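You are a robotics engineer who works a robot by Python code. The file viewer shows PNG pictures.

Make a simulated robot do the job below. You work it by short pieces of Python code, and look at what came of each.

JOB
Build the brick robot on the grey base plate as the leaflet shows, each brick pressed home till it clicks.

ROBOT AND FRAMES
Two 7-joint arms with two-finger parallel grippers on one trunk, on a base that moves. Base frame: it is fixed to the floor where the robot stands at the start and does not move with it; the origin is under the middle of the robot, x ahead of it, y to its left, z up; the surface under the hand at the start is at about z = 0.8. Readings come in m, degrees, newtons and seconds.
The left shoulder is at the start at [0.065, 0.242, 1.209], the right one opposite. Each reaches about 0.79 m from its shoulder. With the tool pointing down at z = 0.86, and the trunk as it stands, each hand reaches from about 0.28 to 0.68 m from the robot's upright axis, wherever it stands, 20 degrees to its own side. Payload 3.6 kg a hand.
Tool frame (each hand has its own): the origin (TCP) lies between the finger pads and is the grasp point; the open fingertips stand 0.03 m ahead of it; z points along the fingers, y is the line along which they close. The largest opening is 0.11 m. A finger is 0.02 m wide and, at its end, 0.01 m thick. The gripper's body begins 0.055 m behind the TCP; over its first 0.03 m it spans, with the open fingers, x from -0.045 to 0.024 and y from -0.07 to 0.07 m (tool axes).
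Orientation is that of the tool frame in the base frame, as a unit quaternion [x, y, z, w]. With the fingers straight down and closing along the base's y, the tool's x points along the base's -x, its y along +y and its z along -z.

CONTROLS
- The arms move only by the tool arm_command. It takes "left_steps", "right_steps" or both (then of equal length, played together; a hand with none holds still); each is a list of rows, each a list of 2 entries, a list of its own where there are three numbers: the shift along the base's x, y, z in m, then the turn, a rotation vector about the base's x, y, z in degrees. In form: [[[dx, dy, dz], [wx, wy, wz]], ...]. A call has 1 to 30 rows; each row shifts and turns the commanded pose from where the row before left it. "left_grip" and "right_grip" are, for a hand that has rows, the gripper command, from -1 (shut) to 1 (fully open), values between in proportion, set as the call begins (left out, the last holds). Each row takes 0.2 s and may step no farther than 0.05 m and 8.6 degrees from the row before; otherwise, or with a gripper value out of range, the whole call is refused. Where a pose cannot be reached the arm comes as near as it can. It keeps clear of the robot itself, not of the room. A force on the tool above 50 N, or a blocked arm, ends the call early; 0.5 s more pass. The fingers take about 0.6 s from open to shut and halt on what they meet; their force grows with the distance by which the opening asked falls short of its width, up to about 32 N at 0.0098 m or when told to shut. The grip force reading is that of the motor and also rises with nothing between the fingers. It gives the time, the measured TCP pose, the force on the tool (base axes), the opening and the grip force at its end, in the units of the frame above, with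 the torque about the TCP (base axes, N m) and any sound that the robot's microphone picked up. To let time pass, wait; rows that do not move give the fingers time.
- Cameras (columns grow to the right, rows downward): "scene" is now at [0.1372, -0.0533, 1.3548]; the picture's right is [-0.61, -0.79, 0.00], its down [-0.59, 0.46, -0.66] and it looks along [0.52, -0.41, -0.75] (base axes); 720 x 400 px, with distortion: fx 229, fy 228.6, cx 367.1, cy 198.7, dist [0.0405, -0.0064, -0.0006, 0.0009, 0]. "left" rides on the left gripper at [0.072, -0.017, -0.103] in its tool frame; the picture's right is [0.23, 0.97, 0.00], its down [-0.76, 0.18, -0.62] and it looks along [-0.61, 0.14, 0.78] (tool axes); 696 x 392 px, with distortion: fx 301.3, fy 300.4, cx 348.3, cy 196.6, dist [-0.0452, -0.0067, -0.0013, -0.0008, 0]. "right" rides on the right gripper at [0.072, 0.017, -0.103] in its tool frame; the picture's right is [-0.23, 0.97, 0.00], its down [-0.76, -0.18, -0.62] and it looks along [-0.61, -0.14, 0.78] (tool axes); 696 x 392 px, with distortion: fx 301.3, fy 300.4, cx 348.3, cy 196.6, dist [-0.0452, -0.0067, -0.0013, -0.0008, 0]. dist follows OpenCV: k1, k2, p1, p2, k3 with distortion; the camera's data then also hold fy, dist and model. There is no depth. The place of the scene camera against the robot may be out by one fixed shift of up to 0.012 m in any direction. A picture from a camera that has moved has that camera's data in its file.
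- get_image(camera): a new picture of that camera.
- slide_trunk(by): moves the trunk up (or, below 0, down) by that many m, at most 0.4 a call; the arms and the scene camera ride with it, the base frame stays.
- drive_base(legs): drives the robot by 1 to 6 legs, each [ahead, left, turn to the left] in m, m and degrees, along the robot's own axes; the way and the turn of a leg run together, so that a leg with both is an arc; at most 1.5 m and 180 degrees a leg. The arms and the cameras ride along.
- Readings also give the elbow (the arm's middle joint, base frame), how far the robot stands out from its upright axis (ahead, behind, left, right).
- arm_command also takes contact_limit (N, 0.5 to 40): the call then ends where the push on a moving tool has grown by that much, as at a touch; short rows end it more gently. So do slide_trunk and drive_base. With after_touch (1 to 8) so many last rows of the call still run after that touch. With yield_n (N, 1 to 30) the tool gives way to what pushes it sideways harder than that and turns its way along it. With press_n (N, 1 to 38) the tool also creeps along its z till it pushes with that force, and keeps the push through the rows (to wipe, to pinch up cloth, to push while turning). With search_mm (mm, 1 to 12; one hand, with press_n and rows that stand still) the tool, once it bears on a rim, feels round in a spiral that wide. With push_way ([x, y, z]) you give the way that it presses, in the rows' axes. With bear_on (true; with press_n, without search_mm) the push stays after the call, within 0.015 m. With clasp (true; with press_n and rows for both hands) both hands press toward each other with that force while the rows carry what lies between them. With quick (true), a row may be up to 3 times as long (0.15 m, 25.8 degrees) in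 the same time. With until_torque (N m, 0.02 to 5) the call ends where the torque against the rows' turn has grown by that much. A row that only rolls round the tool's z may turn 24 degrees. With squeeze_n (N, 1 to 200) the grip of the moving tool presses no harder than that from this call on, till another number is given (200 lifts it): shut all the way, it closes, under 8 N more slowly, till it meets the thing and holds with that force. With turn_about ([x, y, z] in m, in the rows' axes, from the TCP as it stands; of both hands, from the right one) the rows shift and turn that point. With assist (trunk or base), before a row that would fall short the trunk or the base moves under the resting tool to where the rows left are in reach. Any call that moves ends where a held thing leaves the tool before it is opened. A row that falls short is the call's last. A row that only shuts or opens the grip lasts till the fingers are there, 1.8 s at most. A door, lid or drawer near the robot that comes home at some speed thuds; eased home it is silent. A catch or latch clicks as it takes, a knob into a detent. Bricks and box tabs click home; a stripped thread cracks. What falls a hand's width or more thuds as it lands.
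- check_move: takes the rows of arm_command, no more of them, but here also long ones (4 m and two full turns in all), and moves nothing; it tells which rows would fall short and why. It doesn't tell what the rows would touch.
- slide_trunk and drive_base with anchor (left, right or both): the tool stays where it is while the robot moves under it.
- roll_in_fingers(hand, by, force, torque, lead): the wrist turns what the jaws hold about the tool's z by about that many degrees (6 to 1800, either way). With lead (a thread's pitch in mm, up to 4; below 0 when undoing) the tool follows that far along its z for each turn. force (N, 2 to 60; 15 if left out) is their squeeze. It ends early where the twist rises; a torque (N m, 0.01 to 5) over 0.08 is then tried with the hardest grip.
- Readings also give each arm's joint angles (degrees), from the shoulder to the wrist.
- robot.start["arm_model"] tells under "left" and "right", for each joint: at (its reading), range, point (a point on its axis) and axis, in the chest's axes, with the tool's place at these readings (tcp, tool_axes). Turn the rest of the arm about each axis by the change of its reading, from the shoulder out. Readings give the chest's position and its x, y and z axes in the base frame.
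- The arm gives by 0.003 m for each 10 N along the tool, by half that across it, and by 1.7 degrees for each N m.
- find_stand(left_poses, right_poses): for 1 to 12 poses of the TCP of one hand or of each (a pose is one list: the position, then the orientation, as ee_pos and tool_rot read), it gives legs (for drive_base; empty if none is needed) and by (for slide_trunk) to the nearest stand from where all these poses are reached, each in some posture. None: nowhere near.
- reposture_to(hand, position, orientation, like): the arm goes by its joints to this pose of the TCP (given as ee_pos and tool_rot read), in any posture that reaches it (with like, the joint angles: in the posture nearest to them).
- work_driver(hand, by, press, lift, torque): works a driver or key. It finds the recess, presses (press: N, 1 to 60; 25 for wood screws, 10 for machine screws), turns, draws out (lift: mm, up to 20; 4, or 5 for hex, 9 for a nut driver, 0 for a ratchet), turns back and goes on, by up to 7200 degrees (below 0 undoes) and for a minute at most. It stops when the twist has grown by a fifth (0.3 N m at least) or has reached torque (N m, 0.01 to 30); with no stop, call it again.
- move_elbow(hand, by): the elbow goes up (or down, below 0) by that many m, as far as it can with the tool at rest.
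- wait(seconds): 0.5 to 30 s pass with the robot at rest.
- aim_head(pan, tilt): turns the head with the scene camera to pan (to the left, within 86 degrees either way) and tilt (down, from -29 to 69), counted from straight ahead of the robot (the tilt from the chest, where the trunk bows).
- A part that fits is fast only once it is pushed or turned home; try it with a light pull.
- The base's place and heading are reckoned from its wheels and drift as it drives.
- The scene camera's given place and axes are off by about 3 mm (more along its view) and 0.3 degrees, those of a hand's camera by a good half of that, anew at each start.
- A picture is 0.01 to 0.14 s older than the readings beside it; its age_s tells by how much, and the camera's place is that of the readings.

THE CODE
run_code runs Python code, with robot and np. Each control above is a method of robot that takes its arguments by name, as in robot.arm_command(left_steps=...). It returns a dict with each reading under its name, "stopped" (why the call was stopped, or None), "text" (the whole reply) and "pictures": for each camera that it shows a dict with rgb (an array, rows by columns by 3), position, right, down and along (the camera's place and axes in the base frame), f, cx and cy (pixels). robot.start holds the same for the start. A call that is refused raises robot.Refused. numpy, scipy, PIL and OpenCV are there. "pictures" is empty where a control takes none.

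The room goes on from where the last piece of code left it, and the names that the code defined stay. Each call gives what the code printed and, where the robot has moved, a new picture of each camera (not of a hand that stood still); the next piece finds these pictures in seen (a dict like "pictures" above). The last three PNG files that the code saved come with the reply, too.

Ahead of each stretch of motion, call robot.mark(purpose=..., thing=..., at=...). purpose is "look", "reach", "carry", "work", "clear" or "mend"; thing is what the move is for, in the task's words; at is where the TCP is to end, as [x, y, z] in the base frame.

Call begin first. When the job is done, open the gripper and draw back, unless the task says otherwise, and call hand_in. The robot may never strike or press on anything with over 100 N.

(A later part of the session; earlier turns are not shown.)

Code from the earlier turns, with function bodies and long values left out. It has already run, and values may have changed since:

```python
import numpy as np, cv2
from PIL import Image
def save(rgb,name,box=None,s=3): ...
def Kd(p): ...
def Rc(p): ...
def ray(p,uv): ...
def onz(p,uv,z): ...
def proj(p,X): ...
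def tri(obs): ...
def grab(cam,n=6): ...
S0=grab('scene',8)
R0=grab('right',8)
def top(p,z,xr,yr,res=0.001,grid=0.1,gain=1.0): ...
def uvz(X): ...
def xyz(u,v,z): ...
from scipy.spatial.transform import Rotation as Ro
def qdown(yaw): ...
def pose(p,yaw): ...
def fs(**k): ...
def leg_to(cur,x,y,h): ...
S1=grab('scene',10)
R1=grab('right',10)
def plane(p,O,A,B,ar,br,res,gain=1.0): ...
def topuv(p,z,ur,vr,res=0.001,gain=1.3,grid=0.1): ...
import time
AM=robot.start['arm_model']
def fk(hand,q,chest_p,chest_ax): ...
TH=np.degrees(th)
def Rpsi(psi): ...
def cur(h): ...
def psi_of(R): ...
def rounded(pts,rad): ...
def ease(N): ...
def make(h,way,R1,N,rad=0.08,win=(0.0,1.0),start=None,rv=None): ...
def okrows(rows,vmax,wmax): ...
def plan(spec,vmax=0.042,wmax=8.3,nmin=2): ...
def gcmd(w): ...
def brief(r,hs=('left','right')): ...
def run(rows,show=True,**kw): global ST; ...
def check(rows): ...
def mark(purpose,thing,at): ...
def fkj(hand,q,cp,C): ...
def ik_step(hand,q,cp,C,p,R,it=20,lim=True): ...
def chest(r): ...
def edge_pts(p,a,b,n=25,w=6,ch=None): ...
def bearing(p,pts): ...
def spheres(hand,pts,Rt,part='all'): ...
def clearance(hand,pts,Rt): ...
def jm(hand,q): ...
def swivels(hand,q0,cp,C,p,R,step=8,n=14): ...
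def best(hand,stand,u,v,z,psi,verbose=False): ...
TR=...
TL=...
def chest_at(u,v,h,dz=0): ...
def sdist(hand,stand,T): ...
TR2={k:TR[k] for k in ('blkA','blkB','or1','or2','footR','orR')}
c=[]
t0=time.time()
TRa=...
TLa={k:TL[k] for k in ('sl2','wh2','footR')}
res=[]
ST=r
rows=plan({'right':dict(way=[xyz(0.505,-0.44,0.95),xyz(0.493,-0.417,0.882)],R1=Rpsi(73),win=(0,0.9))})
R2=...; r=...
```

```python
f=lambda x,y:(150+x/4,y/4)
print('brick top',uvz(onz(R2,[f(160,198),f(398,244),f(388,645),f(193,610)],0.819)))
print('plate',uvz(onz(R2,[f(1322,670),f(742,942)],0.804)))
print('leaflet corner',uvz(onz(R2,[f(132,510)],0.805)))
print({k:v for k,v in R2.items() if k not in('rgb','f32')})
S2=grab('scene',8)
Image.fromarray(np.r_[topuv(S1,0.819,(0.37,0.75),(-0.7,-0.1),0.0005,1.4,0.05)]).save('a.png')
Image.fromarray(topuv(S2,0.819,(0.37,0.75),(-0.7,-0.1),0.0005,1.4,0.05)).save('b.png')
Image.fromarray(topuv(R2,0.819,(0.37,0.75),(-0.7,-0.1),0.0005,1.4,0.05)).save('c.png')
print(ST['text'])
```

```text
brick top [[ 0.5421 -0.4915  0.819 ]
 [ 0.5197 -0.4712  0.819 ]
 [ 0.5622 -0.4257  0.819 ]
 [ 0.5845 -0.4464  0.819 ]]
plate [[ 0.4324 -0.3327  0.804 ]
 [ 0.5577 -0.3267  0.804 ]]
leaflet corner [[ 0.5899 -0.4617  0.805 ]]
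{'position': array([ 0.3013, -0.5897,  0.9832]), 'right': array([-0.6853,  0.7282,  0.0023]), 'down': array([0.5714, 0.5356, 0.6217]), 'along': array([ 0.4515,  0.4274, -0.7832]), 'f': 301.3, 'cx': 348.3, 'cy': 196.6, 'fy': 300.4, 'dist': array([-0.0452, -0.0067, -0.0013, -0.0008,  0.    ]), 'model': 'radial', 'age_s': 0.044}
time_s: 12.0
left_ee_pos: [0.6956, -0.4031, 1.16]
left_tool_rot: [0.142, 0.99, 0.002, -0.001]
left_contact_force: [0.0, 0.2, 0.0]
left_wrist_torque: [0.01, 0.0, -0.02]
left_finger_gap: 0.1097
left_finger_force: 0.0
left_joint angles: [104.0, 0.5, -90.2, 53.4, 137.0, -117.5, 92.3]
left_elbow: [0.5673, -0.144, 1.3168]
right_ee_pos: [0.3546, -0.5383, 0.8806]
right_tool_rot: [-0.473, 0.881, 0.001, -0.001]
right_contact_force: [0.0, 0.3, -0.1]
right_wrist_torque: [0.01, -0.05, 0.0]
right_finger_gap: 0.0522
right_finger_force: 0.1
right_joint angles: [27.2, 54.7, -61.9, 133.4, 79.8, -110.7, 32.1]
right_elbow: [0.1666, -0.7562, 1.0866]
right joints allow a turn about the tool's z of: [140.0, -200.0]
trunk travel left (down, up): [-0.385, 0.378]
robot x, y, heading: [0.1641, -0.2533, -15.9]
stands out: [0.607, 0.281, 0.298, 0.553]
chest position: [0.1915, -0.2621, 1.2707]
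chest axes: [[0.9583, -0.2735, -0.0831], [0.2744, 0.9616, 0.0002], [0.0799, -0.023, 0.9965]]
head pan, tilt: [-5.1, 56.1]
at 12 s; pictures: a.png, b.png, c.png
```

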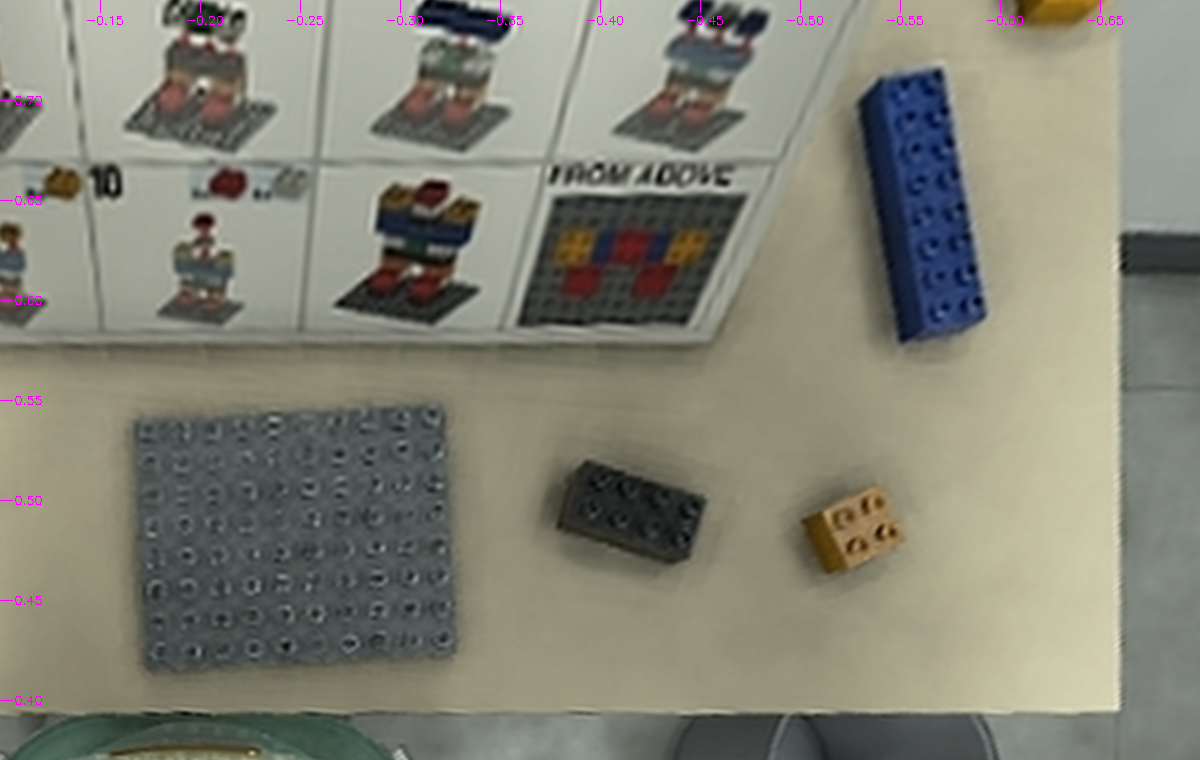

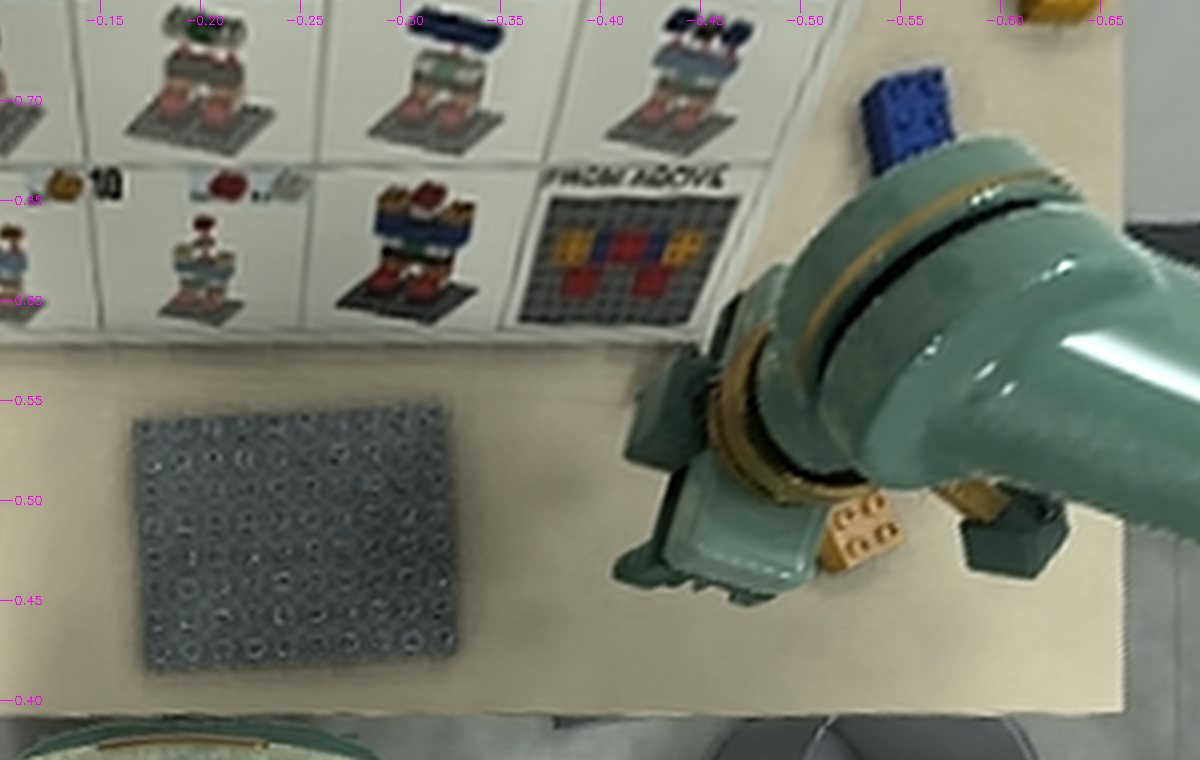

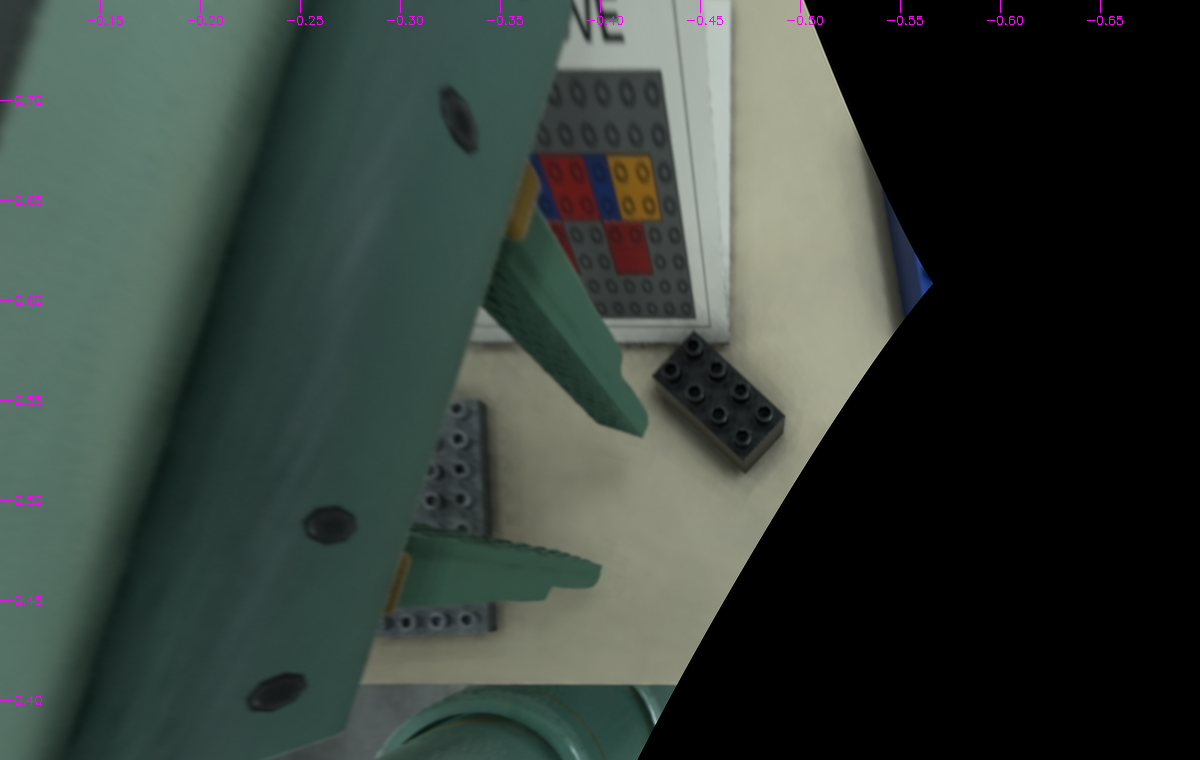

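```python
from scipy.optimize import minimize
from scipy.ndimage import map_coordinates, gaussian_filter
PIT=0.016; BH=0.0192; SH=0.0046; SR=0.0047; SRI=0.0032
def frame(u,v,z,yaw):
    T=np.eye(4); T[:3,:3]=Ro.from_euler('z',yaw+TH,degrees=True).as_matrix(); T[:3,3]=xyz(u,v,z); return T
def unframe(T):
    p=uvz(T[:3,3]); return np.r_[p,(np.degrees(np.arctan2(T[1,0],T[0,0]))-TH+180)%360-180]
def model(nx,ny,h=BH,slope=False,studs=True,bottom=True):
    # returns list of (a,b,[face normals],weight): local x along nx
    a=nx*PIT/2-0.0001; b=ny*PIT/2-0.0001; E=[]
    X,Y,Z=np.eye(3)
    xf=0.0 if slope else -a   # front end of the top face (slope faces -x)
    hl=SLH if slope else h
    sn=np.array([-(h-hl),0,a]); sn=sn/np.linalg.norm(sn)
    for s in (1,-1):
        E.append(((xf,s*b,h),(a,s*b,h),[Z,s*Y],1))
        if bottom: E.append(((-a,s*b,0),(a,s*b,0),[s*Y],0.6))
        E.append(((a,s*b,0),(a,s*b,h),[X,s*Y],1)); E.append(((-a,s*b,0),(-a,s*b,hl),[-X,s*Y],1))
        if bottom: E.append(((s*a,-b,0),(s*a,b,0),[s*X],0.6))
        if slope: E.append(((-a,s*b,hl),(0,s*b,h),[sn,s*Y],1))
    E.append(((a,-b,h),(a,b,h),[Z,X],1)); E.append(((xf,-b,h),(xf,b,h),[Z,sn if slope else -X],1))
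    if slope: E.append(((-a,-b,hl),(-a,b,hl),[sn,-X],1))
    P_=[];D_=[];N_=[];W_=[]
    for p,q,ns,w in E:
        p=np.array(p);q=np.array(q);L_=np.linalg.norm(q-p); n=max(2,int(L_/0.001))
        for t in np.linspace(0.001/L_,1-0.001/L_,n):
            P_.append(p+(q-p)*t);D_.append((q-p)/L_);N_.append([ns[0],ns[-1]]);W_.append(w)
    if studs:
        for i in range(nx):
            if slope and i==0: continue
            for j in range(ny):
                c=np.array([(i-(nx-1)/2)*PIT,(j-(ny-1)/2)*PIT,h+SH])
                for rr in (SR,SRI):
                    for t in np.linspace(0,2*np.pi,16,endpoint=False):
                        P_.append(c+rr*np.array([np.cos(t),np.sin(t),0]));D_.append([-np.sin(t),np.cos(t),0]);N_.append([Z,Z]);W_.append(0.7)
    return dict(P=np.array(P_),D=np.array(D_),N=np.array(N_),W=np.array(W_),box=(np.array([-a,-b,0]),np.array([a,b,h])))
SLH=0.0096
def toolT(h,r=None):
    r=r or ST; T=np.eye(4); T[:3,:3]=Ro.from_quat(r[h+'_tool_rot']).as_matrix(); T[:3,3]=r[h+'_ee_pos']; return T
def handboxes(h,r=None):
    r=r or ST; T=toolT(h,r); g=r[h+'_finger_gap']/2; o=[]
    for s in (1,-1):
        y=sorted([s*(g-0.0005),s*(g+0.012)]); o.append((T,np.array([-0.0115,y[0],0.008]),np.array([0.0115,y[1],0.0315])))
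        y=sorted([s*(g-0.0005),s*(g+0.018)]); o.append((T,np.array([-0.012,y[0],-0.06]),np.array([0.012,y[1],0.012])))
    o.append((T,np.array([-0.04,-0.07,-0.12]),np.array([0.026,0.07,-0.053]))); return o
def hidden(c,X,boxes):
    hid=np.zeros(len(X),bool)
    for T,lo,hi in boxes:
        o=(c-T[:3,3])@T[:3,:3]; d=(X-c)@T[:3,:3]; d=np.where(np.abs(d)<1e-12,1e-12,d)
        t1=(lo-o)/d;t2=(hi-o)/d; tn=np.minimum(t1,t2).max(1); tf=np.maximum(t1,t2).min(1)
        hid|=(tn<tf)&(tn<0.997)&(tf>0)
    return hid
def visible(p,M,T,boxes):
    X=M['P']@T[:3,:3].T+T[:3,3]; c=np.array(p['position']); w=c-X; w/=np.linalg.norm(w,axis=1,keepdims=True)
    vis=(np.einsum('ijk,ik->ij',M['N']@T[:3,:3].T,w)>0.03).any(1)&~hidden(c,X,boxes)
    uv=proj(p,X); H,Wd=p['rgb'].shape[:2]
    return vis&(uv[:,0]>3)&(uv[:,0]<Wd-4)&(uv[:,1]>3)&(uv[:,1]<H-4)&(((X-c)@p['along'])>0.01)
def grads(p,sg):
    key='g%.1f'%sg
    if key not in p:
        im=np.sqrt((p['f32'] if 'f32' in p else p['rgb'].astype(np.float32))+4)
        p[key]=np.concatenate([gaussian_filter(im,(sg,sg,0),order=(0,1,0)),gaussian_filter(im,(sg,sg,0),order=(1,0,0))],2).astype(np.float32)*sg
    return p[key]
def score(p,items,sg):
    G=grads(p,sg); tot=0;wt=0
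    for M,T,vis in items:
        if not vis.any(): continue
        X=M['P'][vis]@T[:3,:3].T+T[:3,3]; uv=proj(p,X); d=proj(p,X+1e-4*M['D'][vis]@T[:3,:3].T)-uv
        d/=np.linalg.norm(d,axis=1,keepdims=True)+1e-12
        g=np.stack([map_coordinates(G[...,k],[uv[:,1],uv[:,0]],order=1,mode='nearest') for k in range(6)],1)
        m=np.linalg.norm(-d[:,1:2]*g[:,:3]+d[:,0:1]*g[:,3:],axis=1)
        tot+=(M['W'][vis]*m**0.7).sum(); wt+=M['W'][vis].sum()
    return tot/max(wt,1e-9)
def delta(T,x):
    # x: du,dv (mm), dyaw (deg), dz (mm), about T's origin
    x=np.r_[x,0,0][:4]; D=np.eye(4); D[:3,:3]=Ro.from_euler('z',x[2],degrees=True).as_matrix()@T[:3,:3]; D[:3,3]=T[:3,3]+xyz(x[0],x[1],x[3])*1e-3; return D
def fit(p,parts,T0,boxes=(),rng=6,yrng=8,freez=False,own=True):
    # parts: list of (model, local transform)
    T=T0.copy()
    def vis_(T):
        bx=list(boxes)
        out=[]
        for i,(M,Tl) in enumerate(parts):
            others=[(T@Tl2,M2['box'][0]+[2e-4,2e-4,0],M2['box'][1]-[2e-4,2e-4,0]) for j,(M2,Tl2) in enumerate(parts) if j!=i]
            out.append(visible(p,M,T@Tl,bx+others))
        return out
    def sc(T,vs,sg): return score(p,[(M,T@Tl,v) for (M,Tl),v in zip(parts,vs)],sg)
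    vs=vis_(T)
    if rng>0:
        st=1.5 if rng>3 else 1.0; g=np.arange(-rng,rng+.01,st); ys=np.linspace(-yrng,yrng,2*int(yrng/4)+1) if yrng>=4 else [0]
        b=max(((sc(delta(T,(a,b_,y)),vs,1.6),a,b_,y) for a in g for b_ in g for y in ys)); T=delta(T,b[1:])
    n=4 if freez else 3
    for sg,s in ((1.4,0.8),(0.8,0.3)):
        vs=vis_(T)
        o=minimize(lambda x:-sc(delta(T,x),vs,sg),np.zeros(n),method='Nelder-Mead',options=dict(initial_simplex=np.r_[np.zeros((1,n)),np.eye(n)*s],xatol=0.01,fatol=1e-6)); T=delta(T,o.x)
    return T,-o.fun,[(M,T@Tl,v) for (M,Tl),v in zip(parts,vis_(T))]
def overlay(p,items,name,pad=25,s=5,gain=None,box=None,maxw=900):
    uvs=[proj(p,M['P'][v]@T[:3,:3].T+T[:3,3]) for M,T,v in items]
    a=np.concatenate(uvs); H,Wd=p['rgb'].shape[:2]
    x0,y0,x1,y1=box or (int(max(0,a[:,0].min()-pad)),int(max(0,a[:,1].min()-pad)),int(min(Wd,a[:,0].max()+pad)),int(min(H,a[:,1].max()+pad)))
    s=min(s,maxw/max(x1-x0,y1-y0))
    im=(p['f32'] if 'f32' in p else p['rgb'].astype(np.float32))[y0:y1,x0:x1]
    im=np.clip(im/np.percentile(im,99.5),0,1)**0.7*255
    im=np.ascontiguousarray(np.clip(cv2.resize(im,None,fx=s,fy=s,interpolation=cv2.INTER_CUBIC),0,255).astype(np.uint8))
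    cols=[(255,0,255),(0,255,255),(255,255,0),(0,255,0)]
    for i,uv in enumerate(uvs):
        for x,y in uv: cv2.circle(im,(int(round(((x-x0+.5)*s-.5)*4)),int(round(((y-y0+.5)*s-.5)*4))),4,cols[i%4],-1,cv2.LINE_AA,2)
    Image.fromarray(im).save(name)
I4=np.eye(4); M24=model(4,2); M22=model(2,2); M26=model(6,2); M28=model(8,2)
t0=time.time()
T,s,it=fit(R2,[(M24,I4)],frame(0.552,-0.459,0.8,47),handboxes('right'),rng=4); print(unframe(T),s)
T,s,it=fit(R2,[(M24,I4)],T,handboxes('right'),rng=0,freez=True); print(unframe(T),s,time.time()-t0)
overlay(R2,it,'a.png',s=6)
```

```text
[ 0.5522 -0.4589  0.8    46.8303] 0.6873250798755016
[ 0.5544 -0.4586  0.796  46.8849] 0.7759686079123695 0.8827316761016846
at 12 s; pictures: a.png
```

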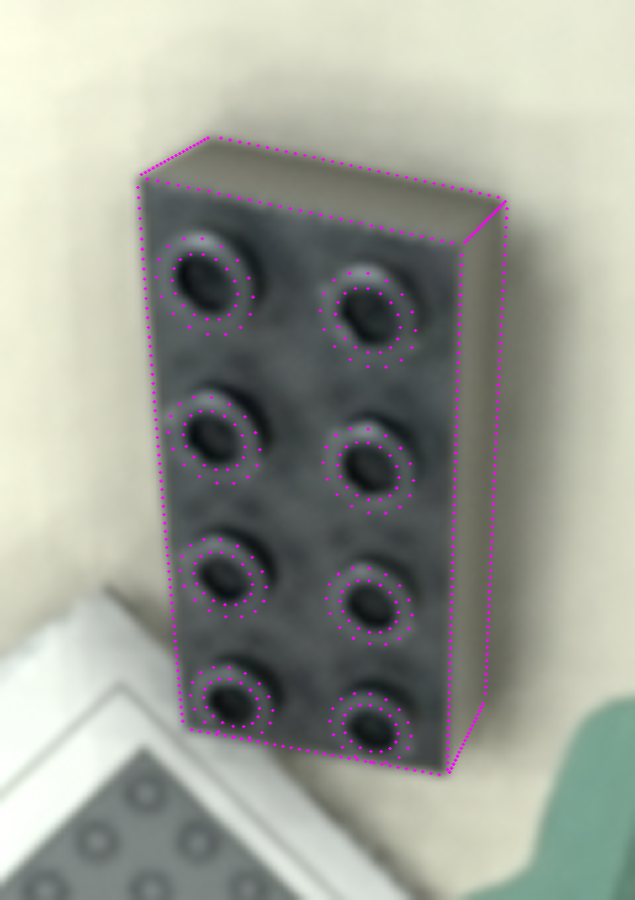

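```python
for bh in (0.0184,0.0192,0.020):
  for sh in (0.003,0.0035,0.004,0.0045):
    BH=bh;SH=sh; M=model(4,2,h=bh); T_,s,_=fit(R2,[(M,I4)],T,handboxes('right'),rng=0,freez=True); print(bh,sh,unframe(T_),round(s,4))
BH=0.0192
Tt=toolT('right'); g=ST['right_finger_gap']/2
for x,y in ((0.01,-g),(-0.01,-g),(0.01,g)):
    print((proj(R2,Tt[:3,:3]@np.array([x,y,0.03])+Tt[:3,3])[0]+0.5-[150,0])*4)
print((R2['position']-Tt[:3,3])@Tt[:3,:3])
for a,b in [((S1,R1),None)]:
    pass
# triangulate plate corner between start pictures and close picture
print(uvz(tri([(R2,f(1322,670)),(S2,(419.5,314))])[0]))
```

```text
0.0184 0.003 [ 0.5546 -0.4585  0.7969 46.9753] 0.7581
0.0184 0.0035 [ 0.5545 -0.4586  0.797  46.948 ] 0.7642
0.0184 0.004 [ 0.5542 -0.4586  0.7975 46.8121] 0.7729
0.0184 0.0045 [ 0.5542 -0.4586  0.7972 46.8645] 0.7755
0.0192 0.003 [ 0.5547 -0.4585  0.7959 47.0068] 0.7626
0.0192 0.0035 [ 0.5547 -0.4586  0.796  46.9581] 0.7679
0.0192 0.004 [ 0.5544 -0.4586  0.7963 46.8161] 0.7754
0.0192 0.0045 [ 0.5544 -0.4586  0.7961 46.8755] 0.7767
0.02 0.003 [ 0.5548 -0.4585  0.795  47.089 ] 0.7644
0.02 0.0035 [ 0.5548 -0.4585  0.795  47.0284] 0.7689
0.02 0.004 [ 0.5545 -0.4585  0.7954 46.891 ] 0.7751
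0.02 0.0045 [ 0.5545 -0.4586  0.7952 46.9241] 0.7752
[574.853  565.2973]
[625.761  696.5497]
[998.9856 474.1802]
[ 0.0724  0.0163 -0.1025]
[ 0.4273 -0.3314  0.8008]
at 12 s; pictures: none, as the robot has not moved
```

```python
SH=0.0045; BH=0.0192; M24=model(4,2); M22=model(2,2); M26=model(6,2); M28=model(8,2)
TZ=0.796; GZ=0.0375
LB=np.array([0.59,0.80]); LV=(-0.468,-0.036)
def sim(h,rows,q=None,start=None,ch=None,verbose=True):
    cp,C=ch or chest(ST); q=np.array(ST[h+'_joint angles'] if q is None else q,float); p,R=start or cur(h); p=p.copy()
    log=[]
    for d,w in rows:
        p=p+d; R=Ro.from_rotvec(w,degrees=True)*R
        q,e,pts=ik_step(h,q,cp,C,p,R.as_matrix(),it=8)
        log.append((*clearance(h,pts,R.as_matrix()),e,jm(h,q)))
    log=np.array(log)
    if verbose: print('sim',h,'leaflet %.3f (row %d) wall %.3f err %.4f jm %.0f'%(log[:,0].min(),log[:,0].argmin(),log[:,1].min(),log[:,2].max(),log[:,3].min()),np.round(q),'elb',uvz(pts[3]))
    return q,log
def grip(h,g=-1,**kw): return run({h:[[[0,0,0],[0,0,0]]]},**{h+'_grip':g},**kw)
b=unframe(T); print(b)
tg=xyz(b[0],b[1],TZ+GZ)
rows=plan({'right':dict(way=[tg+[0,0,0.045],tg],R1=Rpsi(b[3]),win=(0,0.6),rad=0.025)},vmax=0.02)
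sim('right',rows['right'])
if check(rows):
    mark('reach','black 2x4 brick',tg)
    r=run(rows)
    R3=grab('right',4)
    T3,s,it=fit(R3,[(M24,I4)],T,handboxes('right'),rng=3,yrng=4,freez=True); print(unframe(T3),s)
    rel=np.linalg.inv(toolT('right'))@T3; print('in tool',rel[:3,3])
    overlay(R3,it,'a.png',s=6,pad=40)
    if abs(rel[1,3])<0.004 and abs(rel[0,3])<0.005 and not r['stopped']:
        r=grip('right')
        R4=grab('right',6)
        T4,s,it=fit(R4,[(M24,I4)],T3,handboxes('right'),rng=2,yrng=2,freez=True); print(unframe(T4),s)
        rel=np.linalg.inv(toolT('right'))@T4; print('in tool',rel[:3,3])
        overlay(R4,it,'b.png',s=6,pad=40)
```

```text
[ 0.5544 -0.4586  0.796  46.8849]
sim right leaflet 0.005 (row 8) wall 0.381 err 0.0000 jm 11 [ 26.  53. -56. 116.  76. -99.  37.] elb [ 0.3699 -0.6736  1.0829]
9 rows: every row is in reach
t 14.3 stopped None chest [ 0.2574 -0.1977  1.2721] trunk [-0.385, 0.378]
  right [ 0.5558 -0.4586  0.8361] psi 47.14 lean [ 0.06 -0.1 ] gap 0.0522 gf 0.0 F [-0.1 -0.2 -0.1] T [-0.01  0.01 -0.01] 
    q [25.0, 53.2, -54.9, 116.0, 76.6, -99.4, 36.9] elb [ 0.3701 -0.6713  1.0851]
  * right joints allow a turn about the tool's z of : [140.0, -210.0]
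[ 0.5548 -0.459   0.797  47.1293] 0.7330293408862759
in tool [0.0009 0.0006 0.0391]
t 14.9 stopped None chest [ 0.2573 -0.1977  1.2721] trunk [-0.385, 0.378]
  right [ 0.5556 -0.4587  0.8365] psi 47.14 lean [0.1  0.06] gap 0.0304 gf 32.0 F [-0.6  0.2  1.3] T [ 0.02 -0.03  0.04] 
    q [25.0, 53.2, -54.9, 116.1, 76.6, -99.4, 36.9] elb [ 0.3678 -0.6754  1.0873]
  * left_mean force : [-0.08, -0.03, -0.02]
  * right_mean force : [-0.27, -0.26, 0.44]
  * right joints allow a turn about the tool's z of : [140.0, -210.0]
[ 0.5563 -0.4607  0.797  47.1797] 0.7827747151456326
in tool [ 0.0011 -0.0018  0.0395]
at 15 s; pictures: scene, right, a.png, b.png
```

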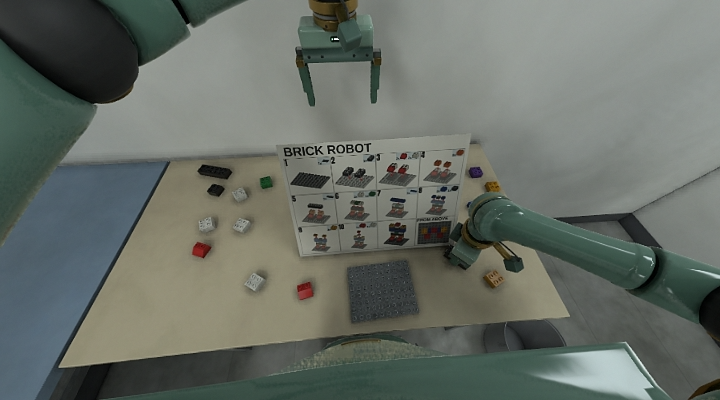

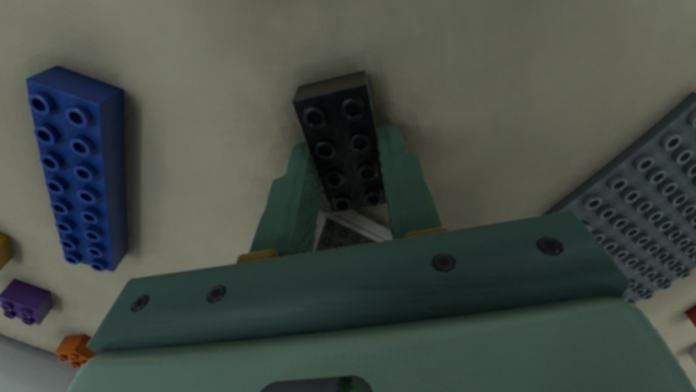

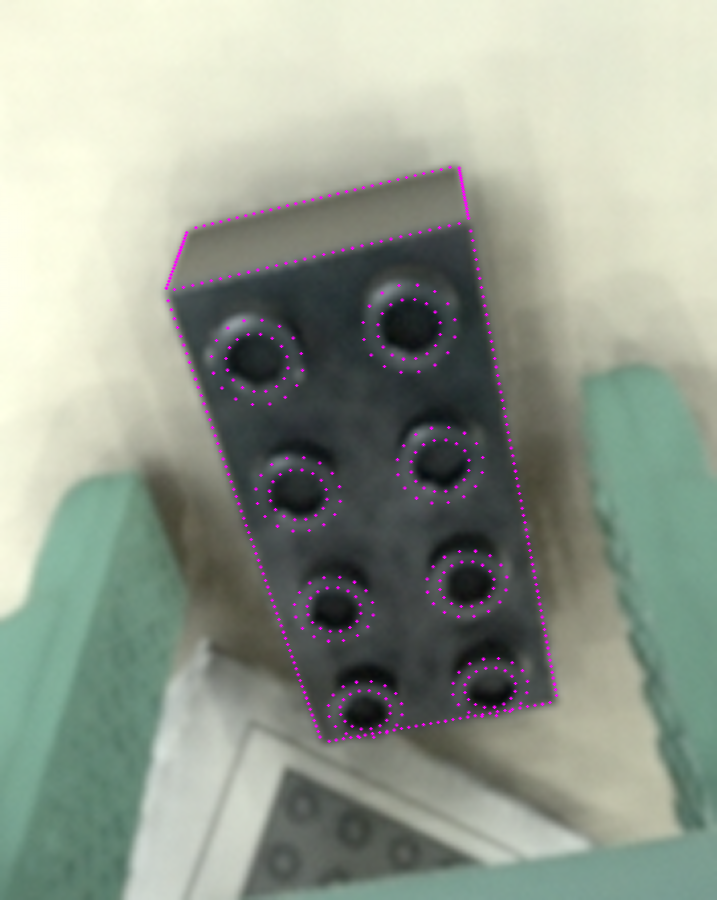

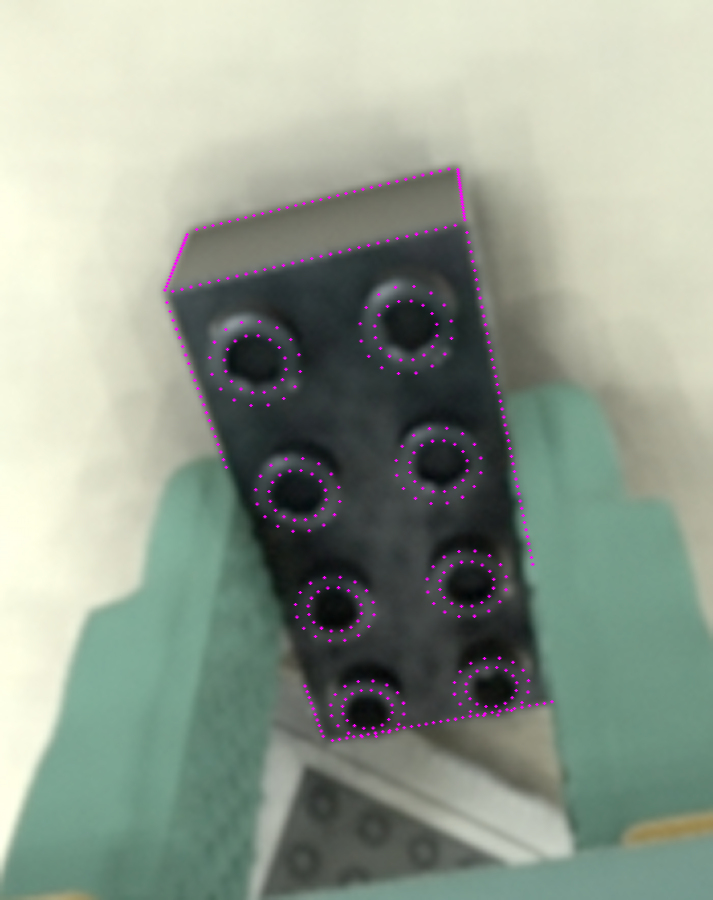

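```python
PT=0.004
def plate_model(pt):
    M=model(8,10,h=pt)
    for k in ('P',): M[k]=M[k]-[0,0,pt]
    M['box']=(M['box'][0]-[0,0,pt],M['box'][1]-[0,0,pt]); return M
for pt in (0.003,0.004,0.005,0.0064):
    MP=plate_model(pt)
    Tp,s,it=fit(R4,[(MP,I4)],frame(0.492,-0.25,0.797+pt,2.7),handboxes('right'),rng=4,yrng=0,freez=True); print(pt,unframe(Tp),s)
MP=plate_model(0.004)
Tp,s,it=fit(R4,[(MP,I4)],frame(0.492,-0.25,0.801,2.7),handboxes('right'),rng=4,yrng=0,freez=True)
overlay(R4,it,'a.png',s=5)
Ts,s,it=fit(S1,[(MP,I4)],frame(0.492,-0.25,0.801,2.7),rng=6,yrng=0); print('S1',unframe(Ts),s)
Ts,s,it=fit(R0,[(MP,I4)],frame(0.493,-0.256,0.801,2.7),rng=6,yrng=0,freez=True); print('R0',unframe(Ts),s)
overlay(R0,it,'b.png',s=5)
```

```text
0.003 [ 0.4931 -0.2517  0.8013  2.7441] 0.6187846589810042
0.004 [ 0.493  -0.2515  0.8011  2.7164] 0.6087820723302168
0.005 [ 0.493  -0.2482  0.8035  2.6889] 0.7177909399153628
0.0064 [ 0.4927 -0.2452  0.802   2.9016] 0.7174512544154108
S1 [ 0.4841 -0.2473  0.801   3.1115] 0.42858453347437364
R0 [ 0.4957 -0.2565  0.8045  2.521 ] 0.45544860363429457
at 15 s; pictures: a.png, b.png
```

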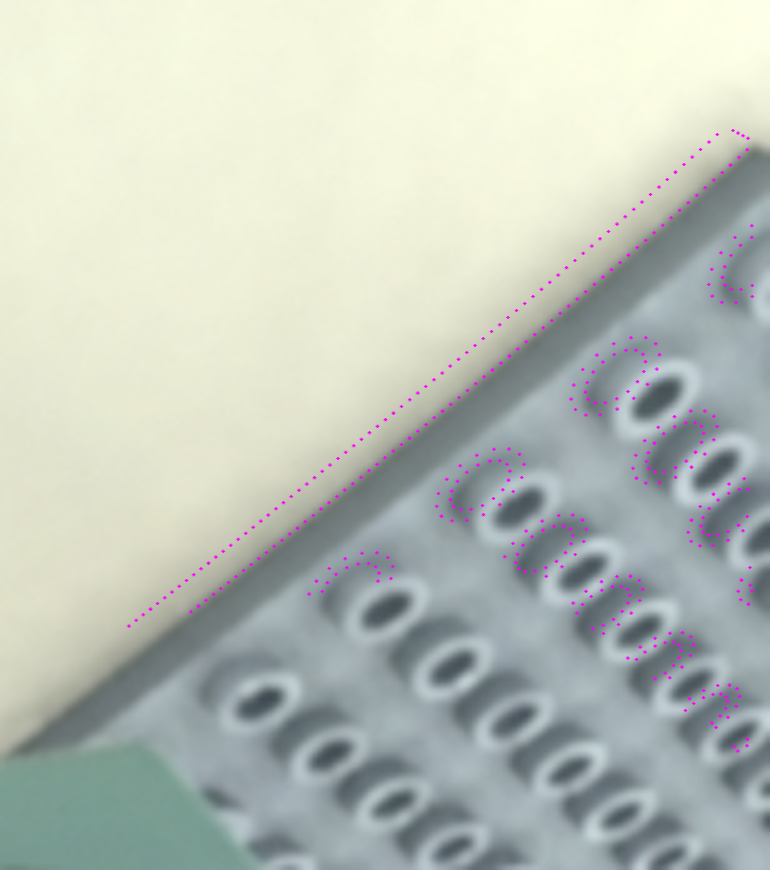

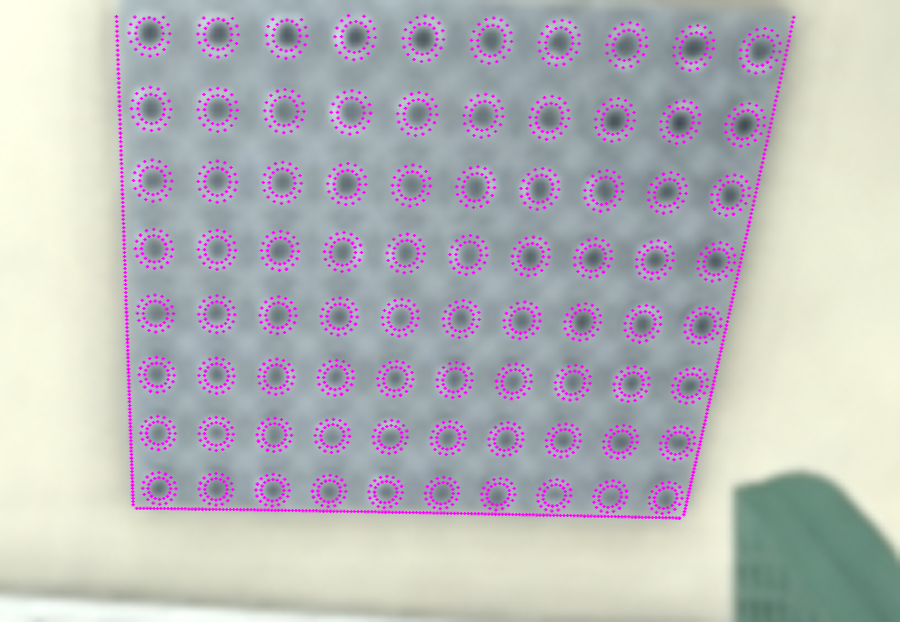

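```python
for pt in (0.004,0.005,0.006,0.007,0.008):
    MP=plate_model(pt)
    Tp,s,it=fit(R4,[(MP,I4)],frame(0.4927,-0.2455,0.797+pt,2.8),handboxes('right'),rng=2,yrng=0,freez=True); print(pt,unframe(Tp),s)
MP=plate_model(0.006)
Tp,s,it=fit(R4,[(MP,I4)],frame(0.4927,-0.2455,0.803,2.8),handboxes('right'),rng=2,yrng=0,freez=True)
overlay(R4,it,'a.png',s=5,maxw=700)
Tp2,s,it=fit(R2,[(MP,I4)],Tp,handboxes('right',dict(right_tool_rot=[-0.473, 0.881, 0.001, -0.001],right_ee_pos=[0.3546, -0.5383, 0.8806],right_finger_gap=0.052)),rng=3,yrng=0); print(unframe(Tp2),s)
def loc(x,y,z,yaw=0):
    T=np.eye(4); T[:3,:3]=Ro.from_euler('z',yaw,degrees=True).as_matrix(); T[:3,3]=[x,y,z]; return T
HB={'right':np.linalg.inv(toolT('right'))@T4}
tgt=Tp@loc(0,-0.032,0)
Tt=tgt@np.linalg.inv(HB['right']); print(uvz(Tt[:3,3]),psi_of(Ro.from_matrix(Tt[:3,:3])))
p0=cur('right')[0]; pe=Tt[:3,3]+[0,0,0.016]
rows=plan({'right':dict(way=[p0+xyz(-0.008,0,0.05),pe+[0,0,0.03],pe],R1=Ro.from_matrix(Tt[:3,:3]),win=(0.1,0.85),rad=0.035)},vmax=0.035)
sim('right',rows['right'])
if check(rows):
    mark('carry','black 2x4 brick',Tt[:3,3])
    r=run(rows)
    R5=grab('right',8)
    Tb,s,itb=fit(R5,[(M24,I4)],toolT('right')@HB['right'],handboxes('right'),rng=2,yrng=0); print('brick',unframe(Tb),s, (np.linalg.inv(toolT('right'))@Tb)[:3,3])
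    Tp5,s,it=fit(R5,[(MP,I4)],Tp,handboxes('right')+[(Tb,M24['box'][0]-5e-4,M24['box'][1]+[5e-4,5e-4,SH])],rng=4,yrng=0,freez=True); print('plate',unframe(Tp5),s)
    print('brick in plate',(np.linalg.inv(Tp5)@Tb)[:3,3])
    overlay(R5,itb+it,'b.png',s=4,maxw=1500)
```

```text
0.004 [ 0.493  -0.2507  0.805   2.9668] 0.6575069245536351
0.005 [ 0.4925 -0.2475  0.803   2.6116] 0.7132620924944634
0.006 [ 0.4931 -0.2468  0.8031  2.8931] 0.7274031486737171
0.007 [ 0.4937 -0.2472  0.8036  2.5421] 0.6763954902979815
0.008 [ 0.493  -0.2469  0.8031  2.922 ] 0.6410285313379686
[ 0.4922 -0.2483  0.8031  2.5684] 0.5879533213244919
[ 0.4956 -0.2769  0.8426] 2.8548361542955263
sim right leaflet 0.009 (row 0) wall 0.382 err 0.0000 jm 16 [  31.   27.  -71.  120.   79. -127.  120.] elb [ 0.4182 -0.5539  1.0148]
11 rows: every row is in reach
t 17.5 stopped None chest [ 0.2592 -0.1981  1.2706] trunk [-0.385, 0.378]
  right [ 0.4949 -0.2786  0.8579] psi 2.96 lean [ 0.25 -0.07] gap 0.0304 gf 31.9 F [0.2 0.5 0.7] T [-0.02 -0.05  0.01] 
    q [31.9, 27.3, -71.8, 120.8, 79.4, -126.4, 120.2] elb [ 0.4216 -0.558   1.0165]
  * right joints allow a turn about the tool's z of : [80.0, -300.0]
brick [ 0.4949 -0.2797  0.8184  3.4283] 0.6975966166688795 [ 0.0002 -0.0011  0.0395]
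plate [ 0.4918 -0.2511  0.8048  2.6414] 0.7399103816181151
brick in plate [ 0.0018 -0.0287  0.0136]
at 18 s; pictures: scene, right, a.png, b.png
```

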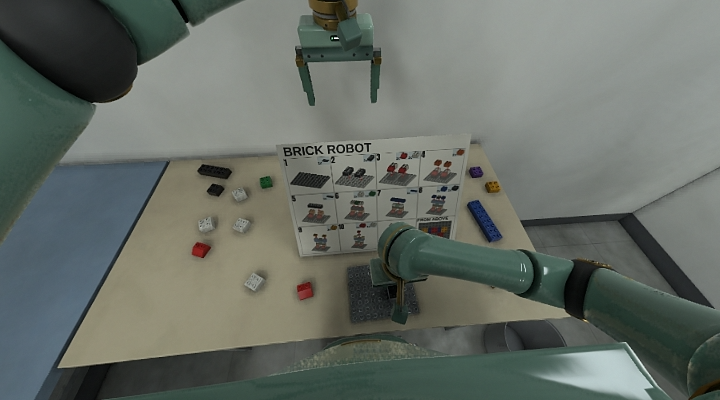

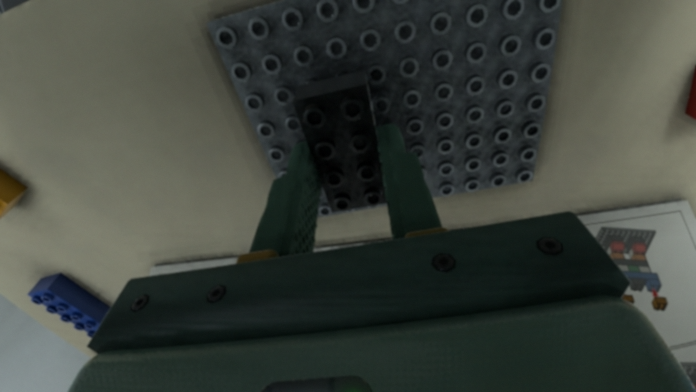

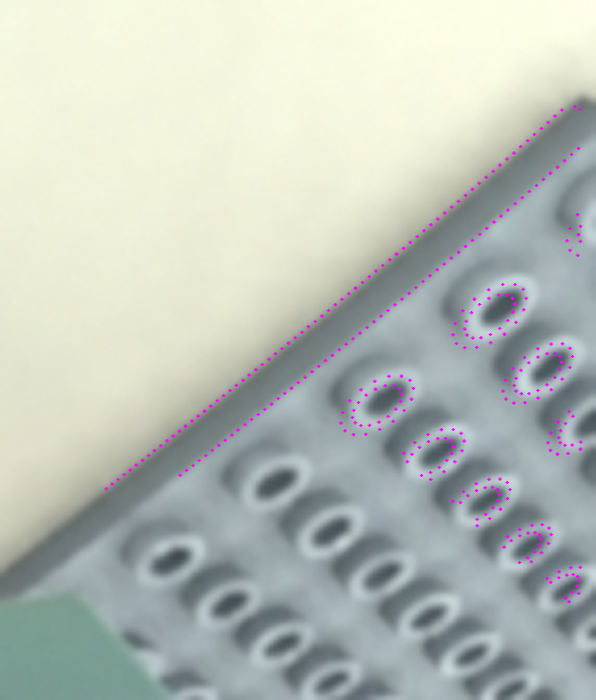

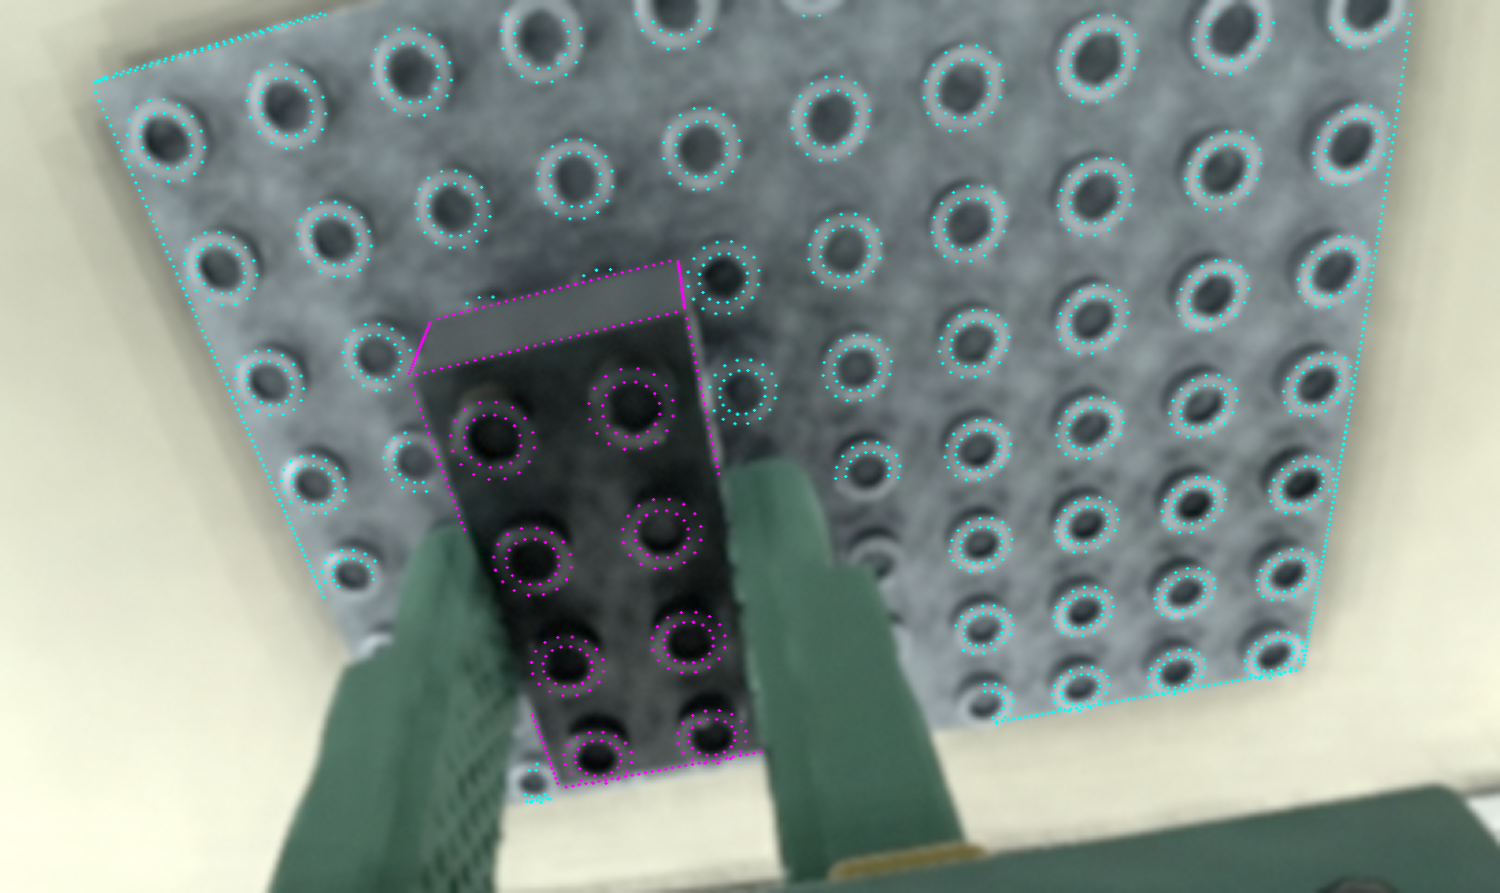

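```python
def camT(p): T=np.eye(4); T[:3,:3]=Rc(p); T[:3,3]=p['position']; return T
CB={'right':np.linalg.inv(camT(R4))@T4}
def level(T):
    u=unframe(T); return frame(*u)
def measure(h,M,parts,Tp0,n=8,rng=3,freez=True,name='a.png',show=True):
    p=grab(h,n); hb=handboxes(h)
    Tb0=camT(p)@CB[h]
    Tb,s1,itb=fit(p,[(M,I4)],Tb0,hb,rng=0)
    Tp_,s2,it=fit(p,parts,Tp0,hb+[(Tb,M['box'][0]-5e-4,M['box'][1]+[5e-4,5e-4,SH])],rng=rng,yrng=0,freez=freez)
    rel=np.linalg.inv(Tp_)@Tb
    print('slip in hand mm',np.round(1e3*(np.linalg.inv(Tb0)@Tb)[:3,3],2),'scores %.2f %.2f'%(s1,s2),'plate',unframe(Tp_),'brick in plate mm',np.round(rel[:3,3]*1e3,2),'yaw %.2f'%np.degrees(np.arctan2(rel[1,0],rel[0,0])))
    if show: overlay(p,itb+it,name,s=4,maxw=1000,box=(200,0,500,260))
    return p,Tb,Tp_
def correction(h,Tb,goal):
    # shift and yaw that carry the brick onto goal, turning about the TCP
    p0=cur(h)[0]; dy=(unframe(goal)[3]-unframe(Tb)[3]+180)%360-180
    Rz=Ro.from_euler('z',dy,degrees=True)
    return goal[:3,3]-(p0+Rz.apply(Tb[:3,3]-p0)),dy
p,Tb,Tp=measure('right',M24,[(MP,I4)],Tp5,rng=0,show=False)
d,dy=correction('right',Tb,Tp@loc(0,-0.032,0.0065)); print(d,dy)
fl=lambda a:[float(x) for x in a]
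rows={'right':[[fl([d[0]*.6,d[1]*.6,d[2]*.35]),[0,0,float(dy*.6)]],[fl([d[0]*.4,d[1]*.4,d[2]*.4]),[0,0,float(dy*.4)]],[fl([0,0,d[2]*.25]),[0,0,0]]]}
r=run(rows)
p,Tb,Tp=measure('right',M24,[(MP,I4)],Tp,rng=0)
```

```text
slip in hand mm [-0.09 -0.02  0.  ] scores 0.71 0.74 plate [ 0.4918 -0.2511  0.8048  2.6423] brick in plate mm [  2.49 -28.89  12.23] yaw 0.62
[-0.0031 -0.0024 -0.0057] -0.6223127351360347
t 18.4 stopped None chest [ 0.2592 -0.1981  1.2706] trunk [-0.385, 0.378]
  right [ 0.4925 -0.2793  0.8524] psi 1.92 lean [0.11 0.02] gap 0.0304 gf 31.6 F [-0.1 -0.8 -0.5] T [ 0.04 -0.02  0.02] 
    q [31.0, 27.7, -71.7, 120.5, 77.8, -125.1, 119.9] elb [ 0.4143 -0.5601  1.0129]
  * right joints allow a turn about the tool's z of : [80.0, -300.0]
slip in hand mm [-0.25 -0.51  0.  ] scores 0.63 0.75 plate [ 0.4916 -0.251   0.8046  2.5891] brick in plate mm [ -0.12 -31.5    6.48] yaw -2.13
at 18 s; pictures: scene, right, a.png
```

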